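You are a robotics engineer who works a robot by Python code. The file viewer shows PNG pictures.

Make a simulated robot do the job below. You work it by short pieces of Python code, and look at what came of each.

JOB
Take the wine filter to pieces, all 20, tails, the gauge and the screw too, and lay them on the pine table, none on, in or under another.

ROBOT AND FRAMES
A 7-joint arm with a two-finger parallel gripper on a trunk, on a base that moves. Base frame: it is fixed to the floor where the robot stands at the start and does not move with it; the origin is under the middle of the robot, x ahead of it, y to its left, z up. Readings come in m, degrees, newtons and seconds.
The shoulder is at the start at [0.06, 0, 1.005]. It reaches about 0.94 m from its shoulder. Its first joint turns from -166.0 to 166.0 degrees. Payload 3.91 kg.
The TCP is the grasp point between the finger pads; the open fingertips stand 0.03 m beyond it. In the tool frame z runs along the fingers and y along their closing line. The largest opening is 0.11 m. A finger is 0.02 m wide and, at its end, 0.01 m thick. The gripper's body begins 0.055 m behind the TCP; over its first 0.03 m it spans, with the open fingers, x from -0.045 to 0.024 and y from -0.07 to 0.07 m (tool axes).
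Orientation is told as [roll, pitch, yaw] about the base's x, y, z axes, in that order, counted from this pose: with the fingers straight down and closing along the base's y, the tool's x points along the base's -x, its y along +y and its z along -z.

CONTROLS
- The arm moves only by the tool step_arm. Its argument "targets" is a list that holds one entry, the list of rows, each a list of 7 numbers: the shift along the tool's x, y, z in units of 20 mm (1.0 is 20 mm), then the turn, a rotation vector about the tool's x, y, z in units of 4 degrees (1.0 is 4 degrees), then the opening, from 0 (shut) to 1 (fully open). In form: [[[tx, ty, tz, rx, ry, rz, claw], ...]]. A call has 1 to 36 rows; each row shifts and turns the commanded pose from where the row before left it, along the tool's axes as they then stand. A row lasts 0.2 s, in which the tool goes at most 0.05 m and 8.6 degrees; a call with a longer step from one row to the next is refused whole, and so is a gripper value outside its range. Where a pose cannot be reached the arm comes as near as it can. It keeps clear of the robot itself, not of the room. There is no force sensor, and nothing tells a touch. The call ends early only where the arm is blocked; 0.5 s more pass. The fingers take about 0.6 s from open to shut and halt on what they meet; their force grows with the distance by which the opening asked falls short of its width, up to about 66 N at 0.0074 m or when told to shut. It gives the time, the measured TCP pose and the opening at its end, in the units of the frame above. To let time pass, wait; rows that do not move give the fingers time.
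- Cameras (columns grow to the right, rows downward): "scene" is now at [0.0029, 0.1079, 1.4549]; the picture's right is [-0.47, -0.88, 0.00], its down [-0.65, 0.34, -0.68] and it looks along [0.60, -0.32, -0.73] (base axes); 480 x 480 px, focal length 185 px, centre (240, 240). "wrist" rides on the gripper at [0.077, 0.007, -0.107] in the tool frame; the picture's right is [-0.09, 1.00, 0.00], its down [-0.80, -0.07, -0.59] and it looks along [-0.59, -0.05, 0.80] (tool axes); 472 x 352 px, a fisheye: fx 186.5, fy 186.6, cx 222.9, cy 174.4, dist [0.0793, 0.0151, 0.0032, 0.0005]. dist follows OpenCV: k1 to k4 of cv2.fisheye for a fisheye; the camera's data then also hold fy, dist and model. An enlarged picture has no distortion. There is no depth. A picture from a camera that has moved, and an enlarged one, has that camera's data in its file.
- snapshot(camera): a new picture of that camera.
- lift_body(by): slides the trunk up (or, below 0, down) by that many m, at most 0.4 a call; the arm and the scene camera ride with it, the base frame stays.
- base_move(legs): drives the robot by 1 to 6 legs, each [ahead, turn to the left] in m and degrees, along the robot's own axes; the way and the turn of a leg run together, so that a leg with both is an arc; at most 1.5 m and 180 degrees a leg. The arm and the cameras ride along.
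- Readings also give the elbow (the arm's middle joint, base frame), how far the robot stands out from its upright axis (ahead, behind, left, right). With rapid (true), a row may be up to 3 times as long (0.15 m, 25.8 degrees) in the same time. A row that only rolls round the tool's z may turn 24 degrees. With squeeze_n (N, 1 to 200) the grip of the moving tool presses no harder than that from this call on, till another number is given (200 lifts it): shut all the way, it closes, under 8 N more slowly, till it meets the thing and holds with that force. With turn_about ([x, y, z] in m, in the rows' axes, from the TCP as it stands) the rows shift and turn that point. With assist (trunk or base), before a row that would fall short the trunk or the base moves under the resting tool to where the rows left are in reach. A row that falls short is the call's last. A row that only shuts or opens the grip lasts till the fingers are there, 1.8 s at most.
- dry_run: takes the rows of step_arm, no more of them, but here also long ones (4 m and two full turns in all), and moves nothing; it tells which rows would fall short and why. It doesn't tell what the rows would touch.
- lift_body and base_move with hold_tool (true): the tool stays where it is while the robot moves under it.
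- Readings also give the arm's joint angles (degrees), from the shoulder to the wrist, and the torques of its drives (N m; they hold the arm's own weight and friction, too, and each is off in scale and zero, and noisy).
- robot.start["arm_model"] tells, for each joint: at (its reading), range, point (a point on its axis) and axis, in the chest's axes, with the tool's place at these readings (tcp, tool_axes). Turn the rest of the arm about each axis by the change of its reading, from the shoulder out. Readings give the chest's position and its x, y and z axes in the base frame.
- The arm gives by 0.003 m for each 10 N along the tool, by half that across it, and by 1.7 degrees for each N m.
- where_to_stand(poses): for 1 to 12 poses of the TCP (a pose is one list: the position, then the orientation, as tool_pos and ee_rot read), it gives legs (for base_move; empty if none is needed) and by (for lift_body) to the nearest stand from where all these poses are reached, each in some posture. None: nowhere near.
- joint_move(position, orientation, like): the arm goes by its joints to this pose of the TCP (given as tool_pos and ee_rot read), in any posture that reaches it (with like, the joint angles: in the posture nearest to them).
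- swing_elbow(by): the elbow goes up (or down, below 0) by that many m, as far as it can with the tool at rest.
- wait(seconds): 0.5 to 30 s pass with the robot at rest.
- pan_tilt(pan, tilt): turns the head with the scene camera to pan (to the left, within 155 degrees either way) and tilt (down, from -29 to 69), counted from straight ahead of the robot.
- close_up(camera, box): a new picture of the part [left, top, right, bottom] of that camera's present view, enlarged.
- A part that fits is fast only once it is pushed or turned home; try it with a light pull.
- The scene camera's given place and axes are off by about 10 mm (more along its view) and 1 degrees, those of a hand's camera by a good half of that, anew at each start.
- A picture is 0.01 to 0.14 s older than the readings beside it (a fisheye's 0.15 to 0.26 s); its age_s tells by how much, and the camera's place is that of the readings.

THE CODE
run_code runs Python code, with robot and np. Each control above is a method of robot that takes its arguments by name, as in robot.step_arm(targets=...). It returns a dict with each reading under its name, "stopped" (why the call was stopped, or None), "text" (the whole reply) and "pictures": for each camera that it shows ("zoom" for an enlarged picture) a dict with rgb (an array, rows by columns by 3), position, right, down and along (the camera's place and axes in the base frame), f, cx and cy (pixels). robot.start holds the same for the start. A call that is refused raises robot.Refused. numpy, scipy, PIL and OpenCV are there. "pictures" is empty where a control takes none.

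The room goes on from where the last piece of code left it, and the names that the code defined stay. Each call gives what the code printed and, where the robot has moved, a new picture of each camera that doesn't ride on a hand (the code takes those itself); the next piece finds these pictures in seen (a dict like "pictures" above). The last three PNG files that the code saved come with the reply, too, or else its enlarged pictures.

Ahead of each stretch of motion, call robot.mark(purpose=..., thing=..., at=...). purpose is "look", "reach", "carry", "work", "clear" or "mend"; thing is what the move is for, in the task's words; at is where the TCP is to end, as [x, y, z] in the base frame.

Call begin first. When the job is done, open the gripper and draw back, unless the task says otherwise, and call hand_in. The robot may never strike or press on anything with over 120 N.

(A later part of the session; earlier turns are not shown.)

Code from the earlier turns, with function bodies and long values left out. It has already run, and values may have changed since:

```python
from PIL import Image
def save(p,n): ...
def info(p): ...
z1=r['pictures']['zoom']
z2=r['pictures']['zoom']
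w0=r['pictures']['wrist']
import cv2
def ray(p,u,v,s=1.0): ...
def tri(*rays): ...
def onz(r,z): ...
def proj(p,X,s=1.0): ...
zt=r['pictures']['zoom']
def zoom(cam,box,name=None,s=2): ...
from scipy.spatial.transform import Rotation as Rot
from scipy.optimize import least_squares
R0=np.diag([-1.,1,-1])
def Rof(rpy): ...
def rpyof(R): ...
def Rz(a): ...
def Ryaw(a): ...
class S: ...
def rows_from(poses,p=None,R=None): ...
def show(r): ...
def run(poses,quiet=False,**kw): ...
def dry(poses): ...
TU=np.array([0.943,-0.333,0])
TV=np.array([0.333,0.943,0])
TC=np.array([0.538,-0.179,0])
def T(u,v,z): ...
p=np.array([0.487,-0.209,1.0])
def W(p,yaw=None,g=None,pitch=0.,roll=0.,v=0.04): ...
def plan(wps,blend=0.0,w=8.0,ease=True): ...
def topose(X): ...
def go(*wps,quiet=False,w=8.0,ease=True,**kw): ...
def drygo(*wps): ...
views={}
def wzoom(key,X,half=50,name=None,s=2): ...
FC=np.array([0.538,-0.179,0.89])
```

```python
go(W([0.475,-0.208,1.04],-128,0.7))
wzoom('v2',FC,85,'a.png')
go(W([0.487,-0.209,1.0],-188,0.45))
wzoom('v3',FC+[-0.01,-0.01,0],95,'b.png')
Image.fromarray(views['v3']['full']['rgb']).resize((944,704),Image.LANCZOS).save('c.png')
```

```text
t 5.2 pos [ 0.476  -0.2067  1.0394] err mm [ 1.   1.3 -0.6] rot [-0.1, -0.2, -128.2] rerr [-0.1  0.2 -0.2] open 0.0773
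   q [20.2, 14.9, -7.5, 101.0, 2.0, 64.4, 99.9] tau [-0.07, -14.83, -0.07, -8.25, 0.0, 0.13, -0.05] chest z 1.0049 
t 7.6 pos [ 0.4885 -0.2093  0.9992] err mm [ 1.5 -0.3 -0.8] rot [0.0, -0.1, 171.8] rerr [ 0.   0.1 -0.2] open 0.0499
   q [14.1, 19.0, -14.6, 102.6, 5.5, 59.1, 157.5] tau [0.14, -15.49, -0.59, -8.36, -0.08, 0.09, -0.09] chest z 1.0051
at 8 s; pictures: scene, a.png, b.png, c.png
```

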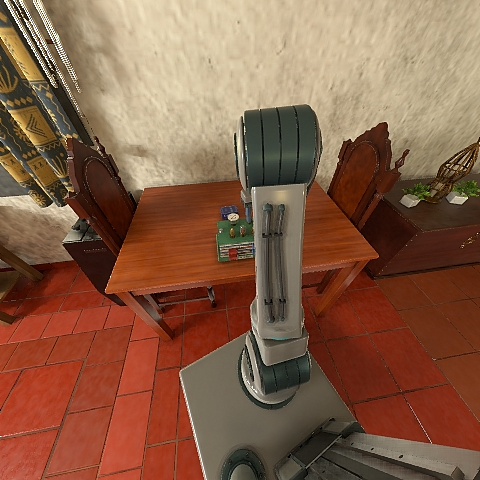

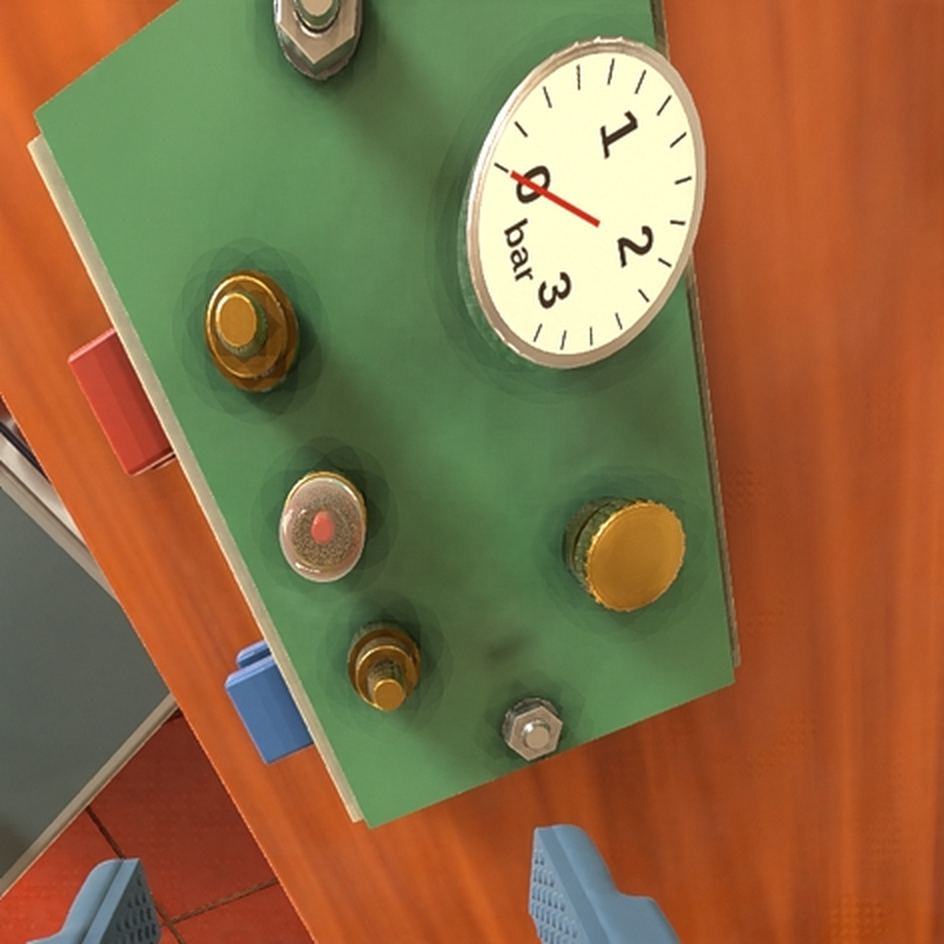

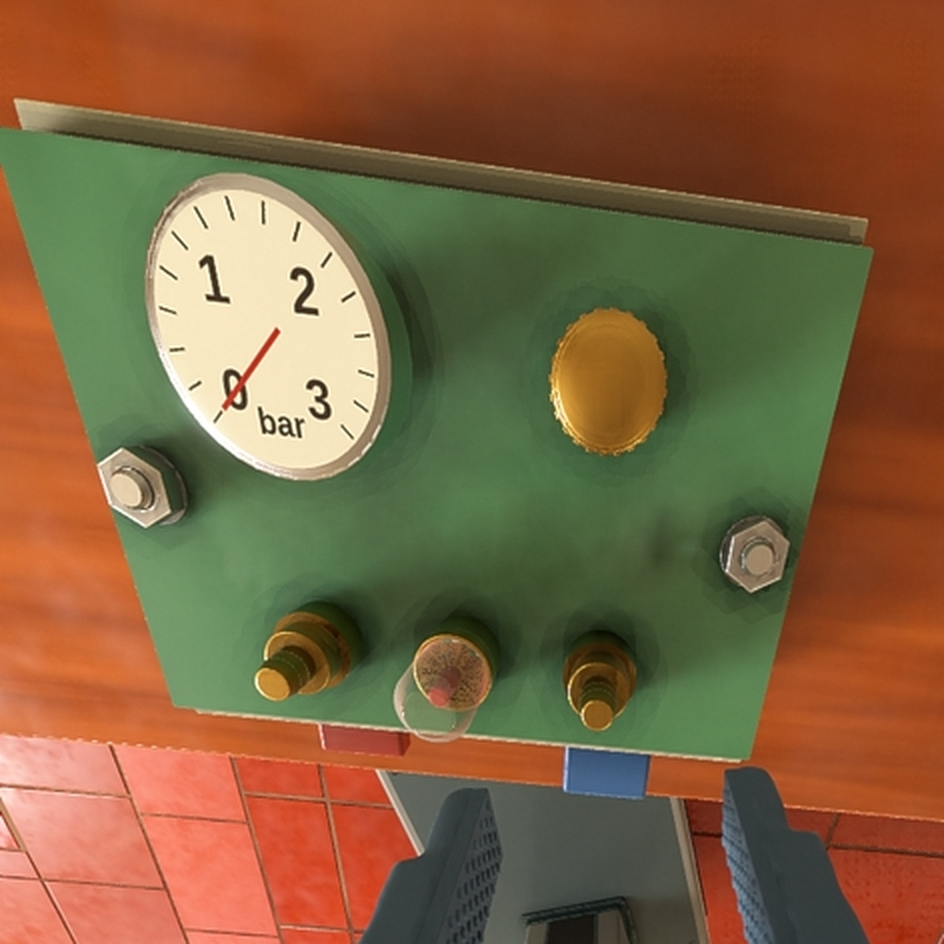

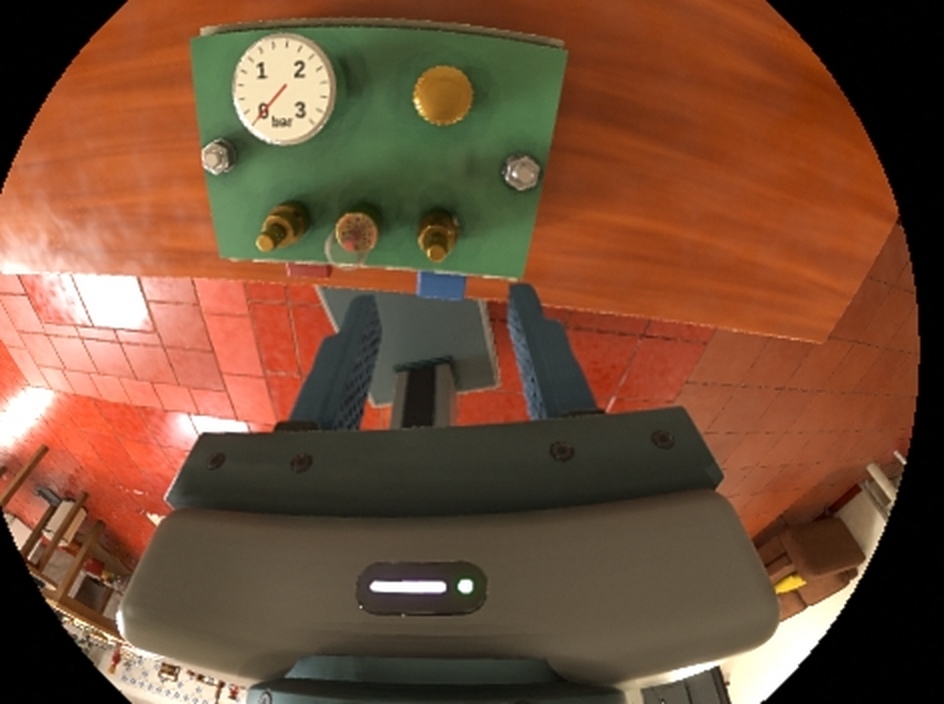

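```python
obs={
'v0':dict(nutR=(188,580),tailR=(402,571),tailL=(737,638),screw=(322,757),hFR=(203,320),hBR=(88,715)),
'v1':dict(nutR=(202,768),nutL=(668,321),tailR=(231,644),tailL=(496,372),gauge=(598,620),hFL=(558,56),hBL=(803,440),hFR=(35,672),hBR=(289,865),bT=(33,523),rT=(333,121)),
'v2':dict(nutR=(537,737),tailR=(388,694),tailL=(236,319),screw=(634,555),gauge=(598,224),hFL=(35,113),hFR=(370,828),hBR=(734,682)),
'v3':dict(nutR=(758,557),nutL=(128,489),tailR=(597,714),tailL=(272,684),screw=(608,381),gauge=(277,331),hBR=(873,249),hFR=(750,760),hFL=(175,707))}
del obs['v1']['bT'],obs['v1']['rT']
def corr(p,cal,dv=np.zeros(6)):
    # cal: camera offset in tool axes (m, rad); dv: per-view tool pose offset in base axes
    tR=p['tR'];tp=p['tp']
    C=np.stack([p['right'],p['down'],p['along']],1)
    Ct=Rot.from_rotvec(cal[3:6]).as_matrix()@(tR.T@C); pt=tR.T@(p['position']-tp)+cal[:3]
    tR2=Rot.from_rotvec(dv[3:]).as_matrix()@tR
    C=tR2@Ct
    q={k:v for k,v in p.items()}
    q['position']=tp+dv[:3]+tR2@pt;q['right'],q['down'],q['along']=C.T
    return q
def bundle(obs,sp=0.0006,sr=0.1):
    vs=list(obs);names=sorted({n for v in obs.values() for n in v if sum(n in o for o in obs.values())>1})
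    X0=np.array([tri(*[ray(views[v],*obs[v][n],2) for v in vs if n in obs[v]])[0] for n in names])
    def f(x):
        cal=x[:6];dv=x[6:6+6*len(vs)].reshape(-1,6);X=x[6+6*len(vs):].reshape(-1,3)
        res=[cal[:3]/0.006,cal[3:]/np.radians(0.7),(dv[:,:3]/sp).ravel(),(dv[:,3:]/np.radians(sr)).ravel()]
        for i,v in enumerate(vs):
            q=corr(views[v],cal,dv[i])
            for n,uv in obs[v].items():
                if n in names: res.append((proj(q,X[names.index(n)],2)-uv)/1.5)
        return np.concatenate(res)
    s=least_squares(f,np.r_[np.zeros(6+6*len(vs)),X0.ravel()],x_scale=0.001,loss='soft_l1')
    x=s.x;cov=np.linalg.inv(s.jac.T@s.jac);sd=np.sqrt(np.diag(cov))
    print('cal mm',x[:3]*1000,'deg',np.degrees(x[3:6]),'sd',sd[:3]*1000,np.degrees(sd[3:6]),'rms',np.sqrt(np.mean(s.fun[6+6*len(vs):]**2))*1.5)
    dv=x[6:6+6*len(vs)].reshape(-1,6);print(np.c_[dv[:,:3]*1000,np.degrees(dv[:,3:])])
    X=x[6+6*len(vs):].reshape(-1,3)
    for n,a,b in zip(names,X,sd[6+6*len(vs):].reshape(-1,3)): print(n,a,np.round(b*1000,1))
    return x[:6],dict(zip(names,X)),dict(zip(vs,dv))
CAL,PT,DV=bundle(obs)
for v in views: 
    p=views[v]; print(v,p['tR'].T@(p['position']-p['tp']))
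```

```text
cal mm [-0.1844  0.7569  0.0431] deg [ 0.1261  0.0281 -0.2712] sd [1.7957 1.2687 5.9999] [0.1587 0.2114 0.4732] rms 1.1428357500945912
[[ 0.2306  0.1218 -0.0456 -0.0046 -0.0126  0.0491]
 [-0.3456 -0.0339  0.7988  0.0086 -0.0013 -0.1072]
 [ 0.0883  0.0607 -0.0916  0.0058  0.002   0.0723]
 [-0.0032 -0.1505 -0.4193 -0.0024 -0.0022 -0.0255]]
gauge [ 0.5909 -0.162   0.9301] [1.8 1.6 6.5]
hBR [ 0.5789 -0.296   0.8833] [1.5 1.4 6.6]
hFL [ 0.5147 -0.0556  0.8834] [1.8 2.  6.6]
hFR [ 0.4468 -0.2523  0.8802] [0.9 0.7 6.7]
nutL [ 0.5753 -0.0914  0.8956] [1.9 2.  6.6]
nutR [ 0.5184 -0.2606  0.8953] [0.9 0.9 6.5]
screw [ 0.5677 -0.2266  0.9175] [1.4 1.2 6.5]
tailL [ 0.5237 -0.1199  0.9269] [1.4 1.4 6.4]
tailR [ 0.4946 -0.2062  0.9266] [0.8 0.7 6.4]
v0 [ 0.0777  0.0074 -0.1063]
v1 [ 0.0769  0.0077 -0.1052]
v2 [ 0.077   0.0069 -0.1068]
v3 [ 0.0766  0.0062 -0.1066]
at 8 s; pictures: none, as the robot has not moved
```

```python
fo=[('v0',0.1098,1,(719,216),(694,385)),('v1',0.0992,1,(313,725),(299,812)),('v2',0.0773,1,(535,828),(528,900)),('v2',0.0773,-1,(139,859),(158,922)),
('v3',0.0499,1,(724,771),(723,842)),('v3',0.0499,-1,(488,789),(501,858))]
Cn=np.mean([views[v]['tR'].T@np.stack([views[v]['right'],views[v]['down'],views[v]['along']],1) for v in views],0)
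Cn=Rot.from_matrix(Cn).as_matrix(); pn=np.mean([views[v]['tR'].T@(views[v]['position']-views[v]['tp']) for v in views],0)
print(Cn,pn)
def toolcam(p,cal):
    q=dict(p);C=Rot.from_rotvec(cal[3:]).as_matrix()@Cn;q['position']=pn+cal[:3];q['right'],q['down'],q['along']=C.T;return q
def ff(x):
    res=[]
    for v,o,s,a,b in fo:
        q=toolcam(views[v],CAL)
        res+=list(proj(q,[x[0],x[4]+s*(o/2+x[5]),x[1]],2)-a)+list(proj(q,[x[2],x[4]+s*(o/2+x[5]),x[3]],2)-b)
    return res
s=least_squares(ff,[0.01,0.03,-0.01,0.03,0,0],x_scale=0.001);print(s.x*1000,np.round(s.fun,1))
p=wzoom('f3',S.p+[0,0,-0.02],50,'a.png')
```

```text
[[-0.0885 -0.8015 -0.5914]
 [ 0.9961 -0.0715 -0.0523]
 [-0.0004 -0.5937  0.8047]] [ 0.077   0.0071 -0.1062]
[  2.9847  38.4121 -16.8131  38.8479  -1.0003   4.982 ] [ 3.8  0.5  3.7 -3.4 -8.3  1.5 -5.8  3.3 -1.5  0.7 -0.8  4.8  0.8 -0.8
  2.9  8.3  1.8 -1.5  1.2 -5.3 -3.  -1.5 -0.9 -5.6]
at 8 s; pictures: a.png
```

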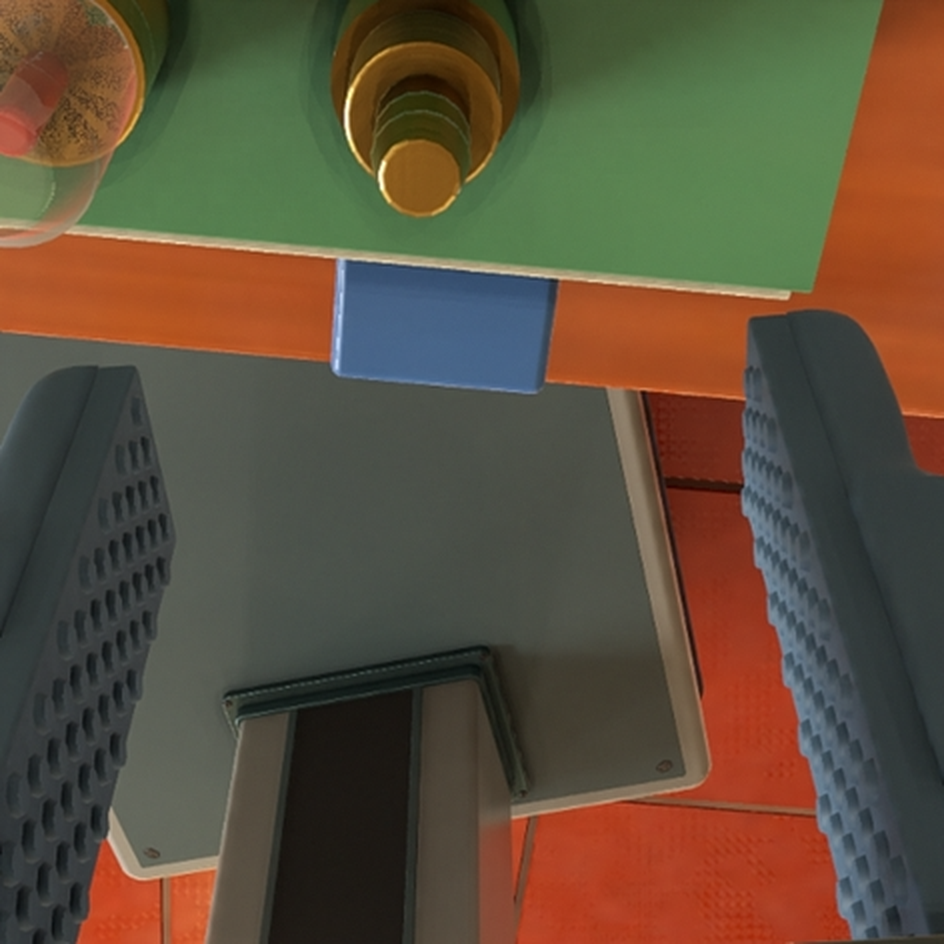

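```python
fo.append(('f3',0.0499,1,(751,318),(742,505)));fo.append(('f3',0.0499,-1,(135,367),(172,545)))
for v,o,s,a,b in fo:
    q=toolcam(views[v],CAL)
    oa,da=ray(q,*a,2);ob,db=ray(q,*b,2)
    A=oa+da*(0.03-oa[2])/da[2];B=ob+db*(0.03-ob[2])/db[2]
    print(v,o/2*s,np.round(A*1000,1),np.round(B*1000,1), views[v]['f'],views[v]['cx'],views[v]['cy'])
```

```text
v0 0.0549 [ 7.4 55.5 30. ] [-11.5  55.4  30. ] 780.8 76.8 256.5
v1 0.0496 [ 7.4 52.3 30. ] [-10.4  51.8  30. ] 421.7 12.9 442.1
v2 0.03865 [ 7.4 40.9 30. ] [-9.9 40.6 30. ] 363.5 172.0 480.4
v2 -0.03865 [  7.1 -41.8  30. ] [ -8.8 -41.5  30. ] 363.5 172.0 480.4
v3 0.02495 [ 6.9 27.3 30. ] [-12.6  27.4  30. ] 324.2 306.6 441.5
v3 -0.02495 [  6.8 -28.1  30. ] [-12.8 -28.7  30. ] 324.2 306.6 441.5
f3 0.02495 [ 7.2 27.7 30. ] [-12.7  27.2  30. ] 837.1 230.4 305.5
f3 -0.02495 [  6.9 -28.2  30. ] [-12.7 -28.5  30. ] 837.1 230.4 305.5
at 8 s; pictures: none, as the robot has not moved
```

```python
FO=[('v1',0.0992,1,(313,725),None),('v2',0.0773,1,(535,828),None),('v2',0.0773,-1,(139,859),None),
('v3',0.0499,1,(724,771),(723,842)),('v3',0.0499,-1,(488,789),(501,858)),('f3',0.0499,1,(751,318),(742,505)),('f3',0.0499,-1,(135,367),(172,545))]
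def campose(p):
    # tool pose implied by the picture's own camera data
    C=np.stack([p['right'],p['down'],p['along']],1); tR=Rot.from_matrix(C@Cn.T).as_matrix()
    return p['position']-tR@pn,tR
def corr(p,cal=None,dv=np.zeros(6)):
    cal=CAL if cal is None else cal
    tp,tR=campose(p)
    if 'tp' in p: tp=0.5*(tp+p['tp'])
    tR=Rot.from_rotvec(dv[3:]).as_matrix()@tR
    C=tR@Rot.from_rotvec(cal[3:6]).as_matrix()@Cn
    q=dict(p);q['position']=tp+dv[:3]+tR@(pn+cal[:3]);q['right'],q['down'],q['along']=C.T
    return q
def bundle(obs,sp=0.0005,sr=0.08,verbose=True):
    vs=list(obs);names=sorted({n for v in obs.values() for n in v if sum(n in o for o in obs.values())>1})
    X0=np.array([tri(*[ray(views[v],*obs[v][n],2) for v in vs if n in obs[v]])[0] for n in names])
    k=8+6*len(vs)
    def f(x):
        cal=x[:6];dv=x[8:k].reshape(-1,6);X=x[k:].reshape(-1,3)
        res=[cal[:3]/0.005,cal[3:]/np.radians(0.6),[x[7]/0.001],(dv[:,:3]/sp).ravel(),(dv[:,3:]/np.radians(sr)).ravel()]
        for v,o,s,a,b in FO:
            q=toolcam(views[v],cal)
            res.append((proj(q,[0.01,s*(o/2+x[6]),0.03+x[7]],2)-a)/2)
            if b: res.append((proj(q,[-0.01,s*(o/2+x[6]),0.03+x[7]],2)-b)/3)
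        for i,v in enumerate(vs):
            q=corr(views[v],cal,dv[i])
            for n,uv in obs[v].items():
                if n in names: res.append((proj(q,X[names.index(n)],2)-uv)/1.5)
        return np.concatenate(res)
    s=least_squares(f,np.r_[np.zeros(k),X0.ravel()],x_scale=0.001,loss='soft_l1')
    x=s.x;cov=np.linalg.inv(s.jac.T@s.jac);sd=np.sqrt(np.diag(cov))
    print('cal mm',x[:3]*1000,'deg',np.degrees(x[3:6]),'fing',x[6:8]*1000,'sd',sd[:3]*1000,np.degrees(sd[3:6]),'cost',s.cost,len(s.fun))
    dv=x[8:k].reshape(-1,6);print(np.c_[dv[:,:3]*1000,np.degrees(dv[:,3:])])
    X=x[k:].reshape(-1,3)
    for n,a,b in zip(names,X,sd[k:].reshape(-1,3)): print(n,a,np.round(b*1000,1))
    return x[:6],dict(zip(names,X)),dict(zip(vs,dv))
CAL,PT,DV=bundle(obs)
print(np.linalg.norm(PT['nutL']-PT['nutR']),np.linalg.norm(PT['hFL']-PT['hFR']),np.linalg.norm(PT['hBR']-PT['hFR']),np.linalg.norm(PT['tailL']-PT['tailR']))
```

```text
cal mm [2.4284 1.1796 1.2891] deg [ 0.0971 -0.1319 -0.1105] fing [ 2.6659 -0.0491] sd [0.8652 0.4069 1.5396] [0.1186 0.1742 0.1759] cost 19.330786423329936 115
[[-0.1057  0.0435 -0.0811 -0.0158  0.0174  0.0369]
 [ 0.0873 -0.2802  0.5409 -0.0061 -0.0219 -0.1154]
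 [ 0.0676 -0.1977  0.1051 -0.0025 -0.0022  0.0492]
 [-0.0498  0.6032 -0.6228  0.0147  0.004  -0.012 ]]
gauge [ 0.5936 -0.1615  0.9254] [1.  0.8 1.7]
hBR [ 0.5809 -0.2973  0.8786] [0.9 0.9 2.1]
hFL [ 0.5165 -0.0533  0.8782] [0.8 1.3 2.1]
hFR [ 0.4471 -0.2527  0.8756] [0.9 0.7 2.3]
nutL [ 0.5779 -0.0899  0.8907] [1.  1.2 1.9]
nutR [ 0.5196 -0.2613  0.8907] [0.6 0.6 1.8]
screw [ 0.5699 -0.227   0.9129] [0.8 0.6 1.8]
tailL [ 0.5255 -0.1186  0.9224] [0.7 0.8 1.6]
tailR [ 0.4957 -0.206   0.9222] [0.5 0.5 1.5]
0.1811135171924429 0.2111386701318657 0.14110607926379382 0.09236245111118732
at 8 s; pictures: none, as the robot has not moved
```

```python
sobs=dict(nutR=(761,301),nutL=(141,367),tailR=(645,335),tailL=(308,372),screw=(577,180),hBR=(755,184),hBL=(77,254),hFR=(867,500),hFL=(111,592),gauge=(338,176))
def scorr(p,c=None):
    c=SC if c is None else c
    C=np.stack([p['right'],p['down'],p['along']],1)
    q=dict(p);q['position']=p['position']+C@c[:3];q['right'],q['down'],q['along']=(C@Rot.from_rotvec(c[3:]).as_matrix()).T;return q
def f(c): 
    q=scorr(z1,c);return np.r_[np.concatenate([(proj(q,PT[n],2)-uv)/2 for n,uv in sobs.items() if n in PT]),c[:3]/0.012,c[3:]/np.radians(1)]
s=least_squares(f,np.zeros(6),x_scale=0.001);SC=s.x;print(SC[:3]*1000,np.degrees(SC[3:]),np.round(s.fun,1))
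TC=(PT['nutL']+PT['nutR'])/2;TC[2]=0
TV=PT['nutL']-PT['nutR'];TV[2]=0;TV/=np.linalg.norm(TV);TU=np.array([TV[1],-TV[0],0]);AY=np.degrees(np.arctan2(TU[1],TU[0]));print(TC,AY)
def F(X): return np.array([(X-TC)@TU,(X-TC)@TV,X[2]])
for n in PT: print(n,F(PT[n]))
q1=scorr(z1);qz2=corr(z2,CAL,DV['v0'])
def onplane_u(r,u):
    o,d=r;return o+d*(u-(o-TC)@TU)/(d@TU)
print('glass',F(tri(ray(q1,477,326,2),ray(qz2,582,630,2))[0]),tri(ray(q1,477,326,2),ray(qz2,582,630,2))[1])
ut=F(PT['tailR'])[0]
for n,uv,u in [('boss bottom front',(643,478),ut-0.011),('boss top front',(642,441),ut-0.011),('collar top front',(643,405),ut-0.009),
  ('screw top front',(579,207),0.037-.013),('screw knurl bottom',(577,246),0.037-.013),('gauge top front',(333,238),0.038-.023),('gauge bottom',(333,289),0.038-.023),
  ('head bottom',(865,529),-0.07)]:
    print(n,F(onplane_u(ray(q1,*uv,2),u)))
for n,a,b in [('sheet1 FR',(870,548),(208,287)),('sheet5 FR',(845,714),(203,174)),('blue1 tab FR top',(762,632),(362,232)),('blue1 tab FL top',(640,649),(485,263)),('blue2 FR',(752,718),(347,175)),('base FR bot',(874,781),(173,121))]:
    X,e=tri(ray(q1,*a,2),ray(qz2,*b,2));print(n,F(X),e)
X,e=tri(ray(scorr(zt),30,324),ray(corr(w0,CAL,DV['v0']),1216,485,3));print('table FL',F(X),e)
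```

```text
[2.6497 0.1458 4.1678] [ 0.6095 -0.972   0.2674] [ 0.2  0.9  0.7  3.5 -1.  -1.2 -0.5 -0.8 -0.6  1.3 -1.1 -2.3  1.2  3.
  1.  -2.3  0.  -2.   0.2  0.   0.3  0.6 -1.   0.3]
[ 0.5488 -0.1756  0.    ] -18.77012534653795
gauge [0.0379 0.0278 0.9254]
hBR [ 0.0696 -0.1049  0.8786]
hFL [-0.0699  0.1054  0.8782]
hFR [-0.0715 -0.1057  0.8756]
nutL [-0.      0.0906  0.8907]
nutR [-0.     -0.0906  0.8907]
screw [ 0.0366 -0.0419  0.9129]
tailL [-0.0403  0.0465  0.9224]
tailR [-0.0404 -0.0459  0.9222]
glass [-0.041   0.0002  0.9325] [0.0003 0.0003]
boss bottom front [-0.0514 -0.0454  0.8768]
boss top front [-0.0514 -0.0445  0.8916]
collar top front [-0.0494 -0.0448  0.9035]
screw top front [ 0.024  -0.0405  0.9142]
screw knurl bottom [ 0.024  -0.0402  0.8994]
gauge top front [0.015  0.0324 0.9205]
gauge bottom [0.015  0.0332 0.9014]
head bottom [-0.07   -0.1059  0.8647]
sheet1 FR [-0.0773 -0.1052  0.8649] [0.0003 0.0003]
sheet5 FR [-0.0764 -0.1047  0.7919] [0.0005 0.0005]
blue1 tab FR top [-0.0999 -0.0695  0.8607] [0.0001 0.0001]
blue1 tab FL top [-0.0991 -0.0352  0.8598] [0.0004 0.0004]
blue2 FR [-0.0987 -0.0694  0.8227] [0. 0.]
base FR bot [-0.0795 -0.115   0.7626] [0.0014 0.0014]
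table FL [-0.1514  0.6001  0.7501] [0.0014 0.0014]
at 8 s; pictures: none, as the robot has not moved
```

```python
p=wzoom('f4',S.p+[0,0,0.0],85,'a.png')
q=toolcam(views['v3'],CAL)
for uv in [(724,771),(765,771),(789,826),(812,833),(830,870),(860,940),(488,789),(450,797),(420,853),(397,863),(360,940)]:
    o,d=ray(q,*uv,2);print(uv,np.round((o+d*(0.01-o[0])/d[0])*1000,1))
```

```text
(724, 771) [10.  27.3 29.3]
(765, 771) [10.  36.3 27.8]
(789, 826) [10.  36.6  4.1]
(812, 833) [10.  40.3  1. ]
(830, 870) [ 10.   40.5 -11.3]
(860, 940) [ 10.   40.2 -29.9]
(488, 789) [ 10.  -27.3  29.5]
(450, 797) [ 10.  -35.8  27. ]
(420, 853) [ 10.  -37.2   4. ]
(397, 863) [ 10.  -41.1   1. ]
(360, 940) [ 10.  -41.2 -22. ]
at 8 s; pictures: a.png
```

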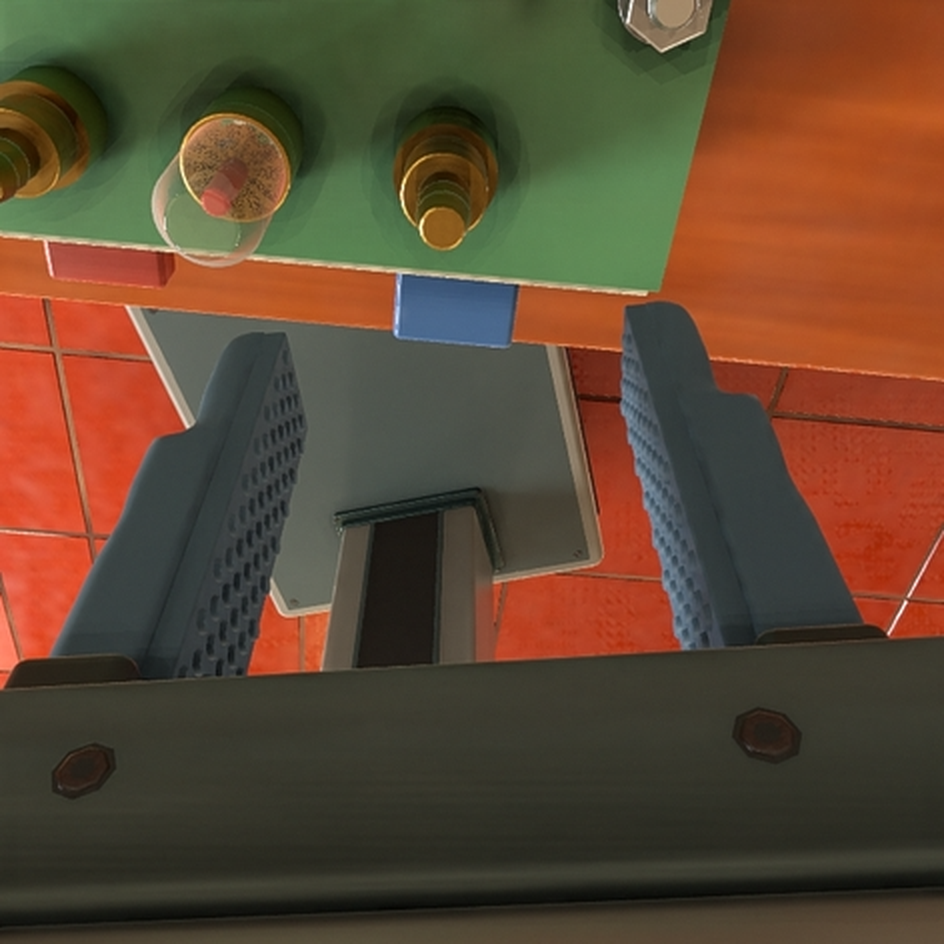

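```python
G=lambda mm: mm/110.
tR_=PT['tailR'].copy()
robot.mark(purpose='reach',thing='right tail',at=[tR_[0],tR_[1],0.925])
go(W([tR_[0]-0.0007,tR_[1]-0.0005,0.958],-195,G(27),v=0.025))
def overlay(p,pts,name,s=2,cols=None):
    im=cv2.resize(p['rgb'],None,fx=s,fy=s,interpolation=cv2.INTER_LANCZOS4)
    for X in pts:
        c=proj(p,X,s); cv2.drawMarker(im,(int(round(c[0])),int(round(c[1]))),(255,0,255),cv2.MARKER_CROSS,12,1)
    Image.fromarray(im).save(name)
p=wzoom('t1',tR_,45); q=corr(p)
overlay(q,[tR_],'a.png')
print(proj(q,tR_,2))
```

```text
t 8.5 pos [ 0.4957 -0.2061  0.9575] err mm [ 0.7  0.4 -0.5] rot [0.0, -0.2, 165.0] rerr [ 0.1  0.2 -0. ] open 0.0269
   q [12.9, 23.0, -15.6, 104.6, 7.5, 53.7, 163.2] tau [0.11, -16.48, -0.43, -7.79, 0.0, -0.02, -0.08] chest z 1.0052 
[463.3217 514.3493]
at 9 s; pictures: scene, a.png
```

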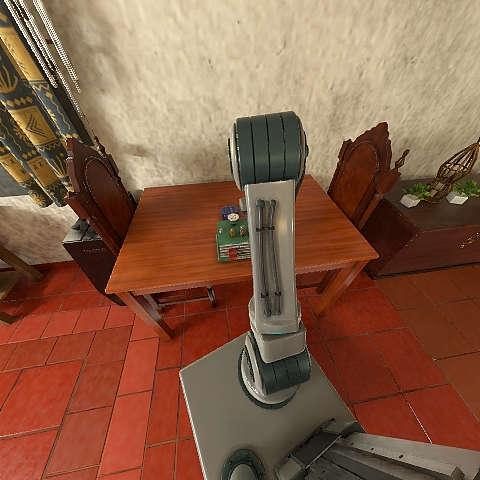

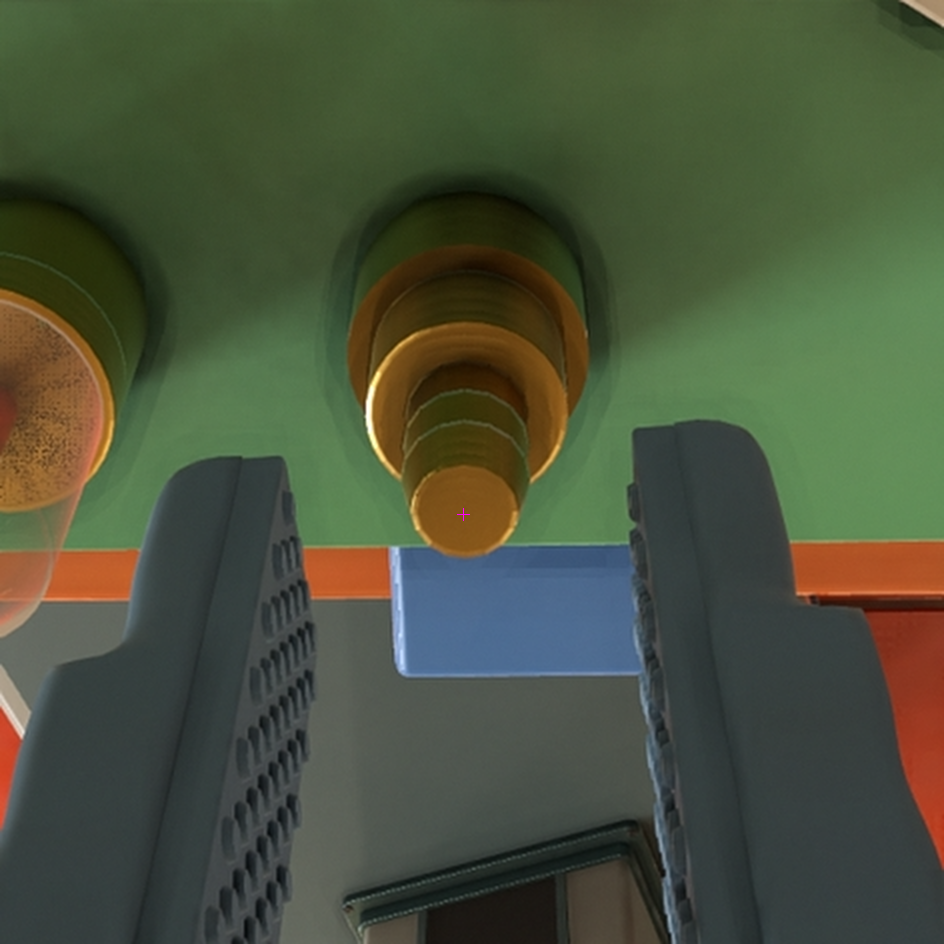

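```python
go(W([S.p[0],S.p[1],0.9255],v=0.02))
def grip(g,n=None,quiet=False):
    kw={} if n is None else dict(squeeze_n=n)
    return run([(S.p.copy(),S.R.copy(),g)],quiet=quiet,**kw)
grip(0,40)
wzoom('t2',tR_,45,'a.png')
robot.mark(purpose='work',thing='right tail',at=list(S.p))
go(W(S.p+[0,0,0.0005],-195+32))
wzoom('t3',tR_,60,'b.png')
```

```text
t 9.5 pos [ 0.4952 -0.2051  0.9255] err mm [0.2 1.4 0. ] rot [0.0, -0.2, 165.1] rerr [0.1 0.2 0.1] open 0.0269
   q [13.2, 25.7, -15.2, 106.4, 8.7, 49.2, 162.2] tau [0.3, -16.59, -0.72, -7.48, 0.02, 0.06, -0.06] chest z 1.0052 
t 10.5 pos [ 0.4952 -0.2056  0.9256] err mm [0.2 0.9 0.1] rot [0.0, -0.2, 165.1] rerr [0.1 0.2 0.1] open 0.0173
   q [13.2, 25.7, -15.3, 106.4, 8.7, 49.3, 162.2] tau [0.22, -16.49, -0.61, -7.4, 0.06, 0.07, -0.07] chest z 1.0051 
t 11.9 pos [ 0.4953 -0.2053  0.9256] err mm [ 0.3  1.2 -0.4] rot [0.0, 0.1, -163.2] rerr [ 0.  -0.1 -0.2] open 0.0173
   q [18.1, 25.1, -9.0, 106.6, 5.0, 48.6, 133.6] tau [-0.51, -16.72, -0.22, -5.87, -0.01, 0.45, -0.12] chest z 1.0051
at 12 s; pictures: scene, a.png, b.png
```

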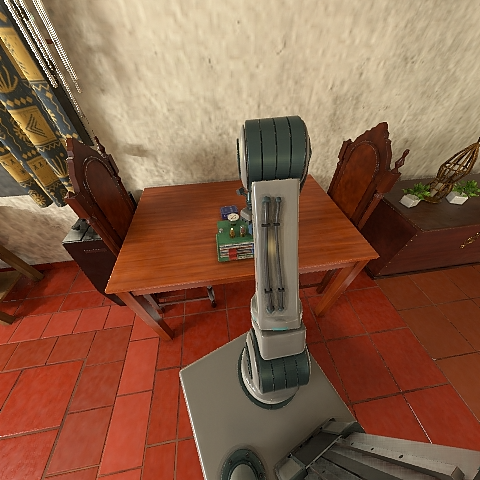

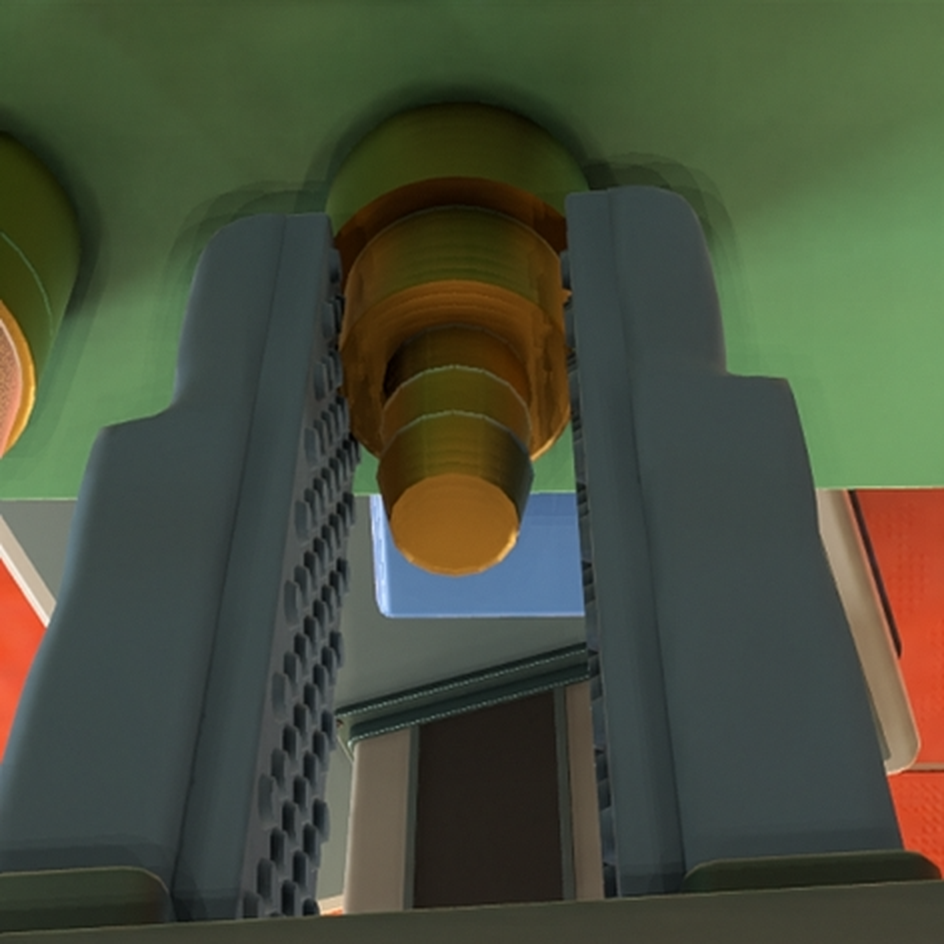

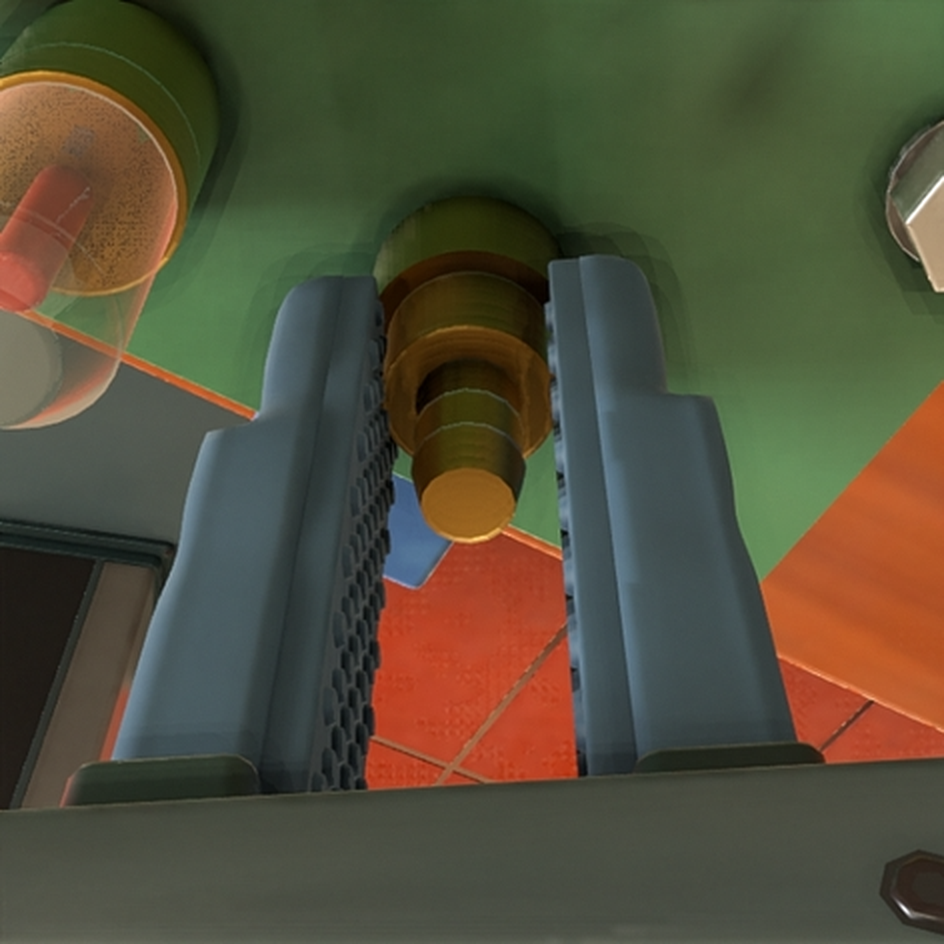

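```python
AM=robot.start['arm_model']
def fk(q):
    R=np.eye(3);t=np.zeros(3);ax=[];pt=[]
    for i in range(7):
        a=R@np.array(AM['axis'][i]);a/=np.linalg.norm(a);p=R@np.array(AM['point'][i])+t
        ax.append(a);pt.append(p)
        Ri=Rot.from_rotvec(a*np.radians(q[i]-AM['at'][i])).as_matrix()
        R=Ri@R;t=Ri@(t-p)+p
    return R@np.array(AM['tcp'])+t,R@np.array(AM['tool_axes']).T,np.array(ax),np.array(pt)
def jac(q):
    p,R,ax,pt=fk(q);return np.vstack([np.cross(ax,p-pt).T,ax.T])
def wrench(r,r0):
    J=jac(r['joint angles']);d=np.array(r['joint torques'])-np.array(r0['joint torques'])
    Wt=np.diag(1/np.array([.4,.6,.4,.4,.08,.08,.04]))
    A=np.vstack([Wt@J.T,np.diag([1/30]*3+[1/.3,1/.3,1/2])]);b=np.r_[Wt@d,np.zeros(6)]
    return np.linalg.lstsq(A,b,rcond=None)[0]
r0=S.last
r=go(W(S.p+[0,0,0.003],-163+60))
print(wrench(r,r0))
wzoom('t3',tR_,45,'b.png')
```

```text
t 14.0 pos [ 0.4946 -0.2048  0.9258] err mm [-0.4  1.7 -3.2] rot [-0.1, -0.2, -103.5] rerr [-0.2  0.1 -0.5] open 0.0173
   q [28.9, 24.8, 4.7, 106.6, -2.9, 48.8, 80.8] tau [0.45, -21.2, 0.95, -10.39, -0.15, -0.34, -0.08] chest z 1.0046 
[ 3.9524 -2.0146  9.3188 -0.0459  0.1307 -0.0324]
at 14 s; pictures: scene, b.png
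```

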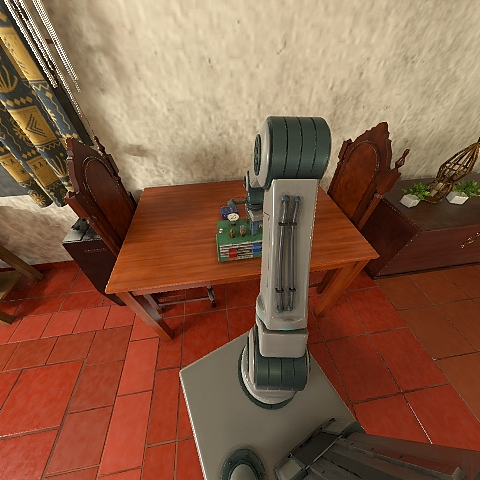

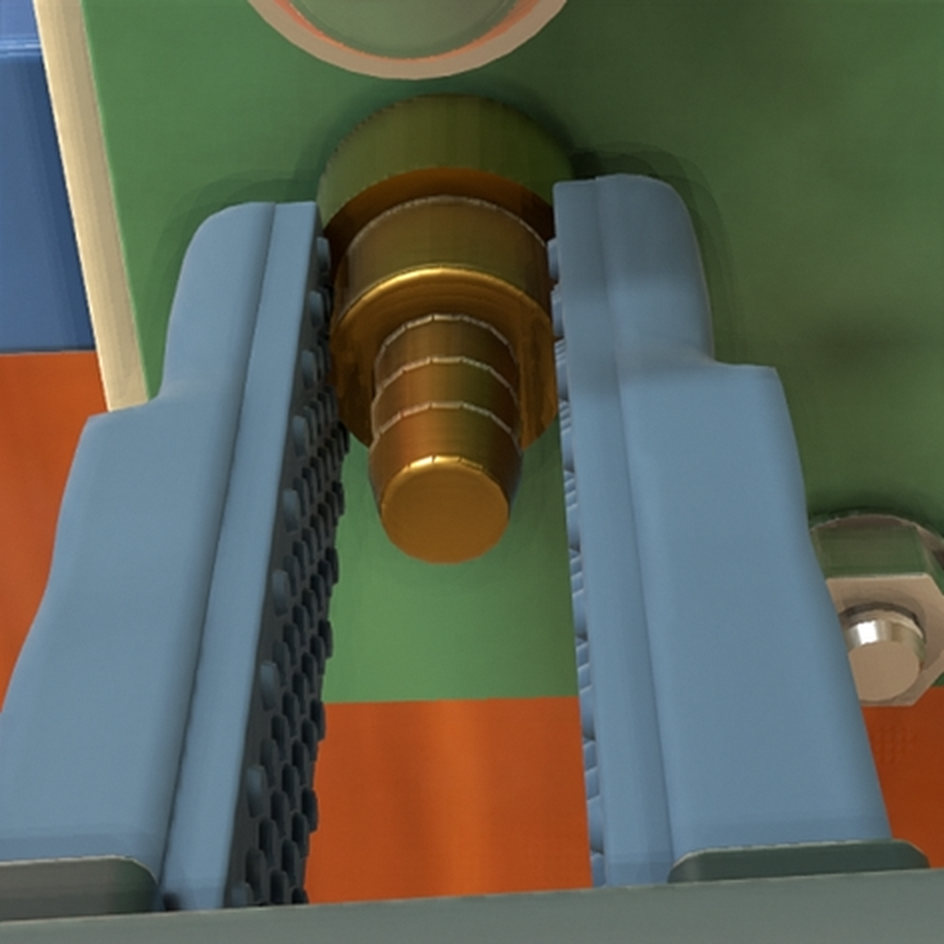

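```python
def roll(yaw,dz=0.0,w=20,quiet=False,g=None):
    return go(W(S.p+[0,0,dz],yaw,g,pitch=S.e[1],roll=S.e[0]),w=w,quiet=quiet)
try:
    r=roll(-103+235,0.0)
except robot.Refused as e:
    print('refused',e)
print(wrench(S.last,r0))
wzoom('t3',tR_,45,'b.png')
```

```text
t 17.0 pos [ 0.4948 -0.2062  0.93  ] err mm [-0.2  0.3  1. ] rot [0.2, 0.1, 131.9] rerr [-0.2  0.1 -0.1] open 0.0176
   q [68.4, 37.9, 59.0, 106.4, -38.3, 58.4, -125.1] tau [0.28, -15.16, 5.37, -6.47, -0.04, 0.06, -0.05] chest z 1.0051 
[ 0.6072  2.596   5.0041 -0.3774 -0.285  -0.04  ]
at 17 s; pictures: scene, b.png
```

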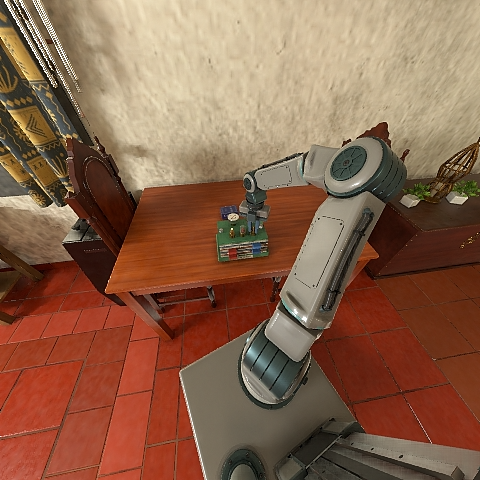

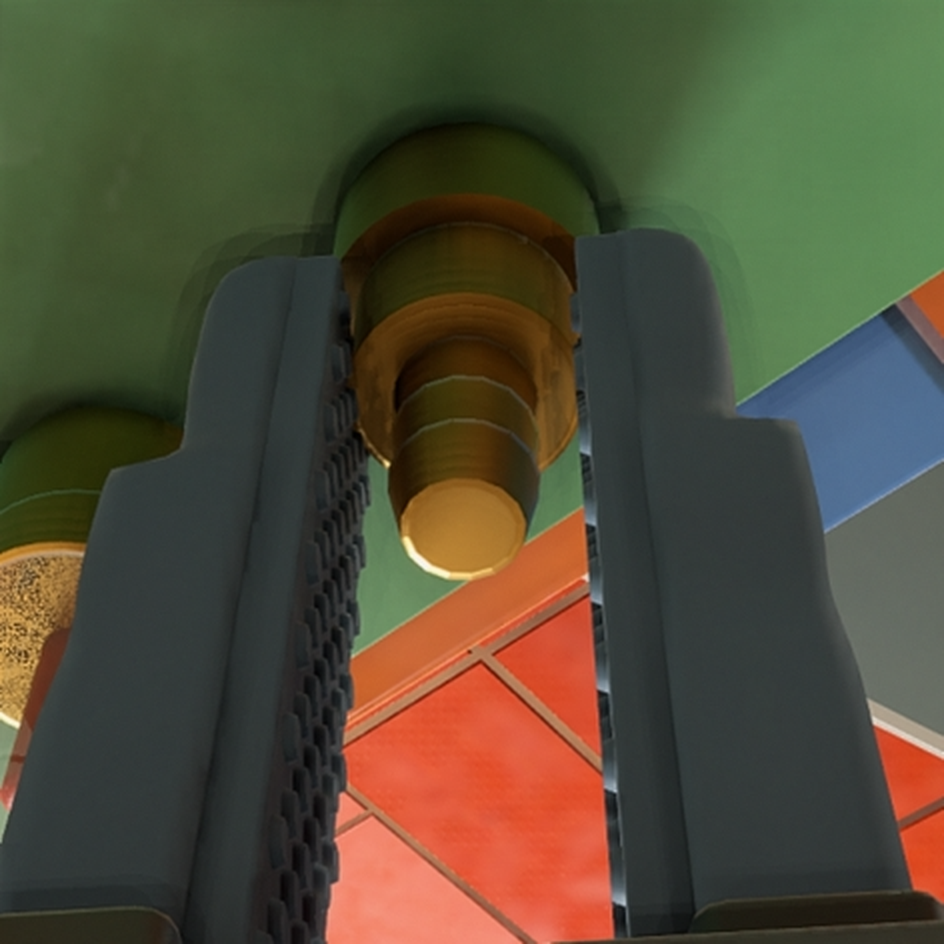

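```python
robot.mark(purpose='mend',thing='right tail',at=[S.p[0],S.p[1],0.9235])
go(W(S.p,g=G(24)),W(S.p+[0.0005,0,-0.0055],v=0.01))
r0=grip(0,200)
sa=zoom('scene',[212,205,274,267])
wzoom('t3',tR_,45,'a.png')
robot.mark(purpose='work',thing='right tail',at=[S.p[0],S.p[1],0.95])
r=go(W(S.p+[0,0,0.005],v=0.004));print(wrench(r,r0))
wzoom('t4',tR_,45,'b.png')
sb=zoom('scene',[212,205,274,267],'c.png')
```

```text
t 18.1 pos [ 0.4949 -0.2055  0.9238] err mm [-0.6  1.   0.3] rot [0.2, 0.0, 132.2] rerr [-0.1  0.1  0.2] open 0.0233
   q [68.0, 38.3, 58.5, 106.6, -38.9, 57.8, -124.9] tau [-0.19, -14.74, 4.93, -6.05, 0.08, -0.1, -0.05] chest z 1.0051 
t 18.7 pos [ 0.4951 -0.2069  0.9234] err mm [-0.4 -0.4 -0.1] rot [0.2, 0.0, 132.6] rerr [-0.1  0.1  0.6] open 0.0229
   q [68.0, 38.4, 58.5, 106.6, -39.0, 57.9, -125.2] tau [0.01, -15.61, 5.71, -6.76, 0.21, -0.09, 0.14] chest z 1.005 
t 19.5 pos [ 0.4952 -0.207   0.9234] err mm [-0.3 -0.5 -5.1] rot [0.2, -0.1, 132.7] rerr [-0.1  0.2  0.7] open 0.023
   q [68.0, 38.3, 58.6, 106.7, -38.9, 58.0, -125.4] tau [-0.56, -20.57, 8.36, -10.36, 0.58, -0.18, 0.21] chest z 1.0047 
[ 0.5762  0.7172 13.8614  0.2186  0.0601 -0.0783]
at 20 s; pictures: scene, a.png, b.png, c.png
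```

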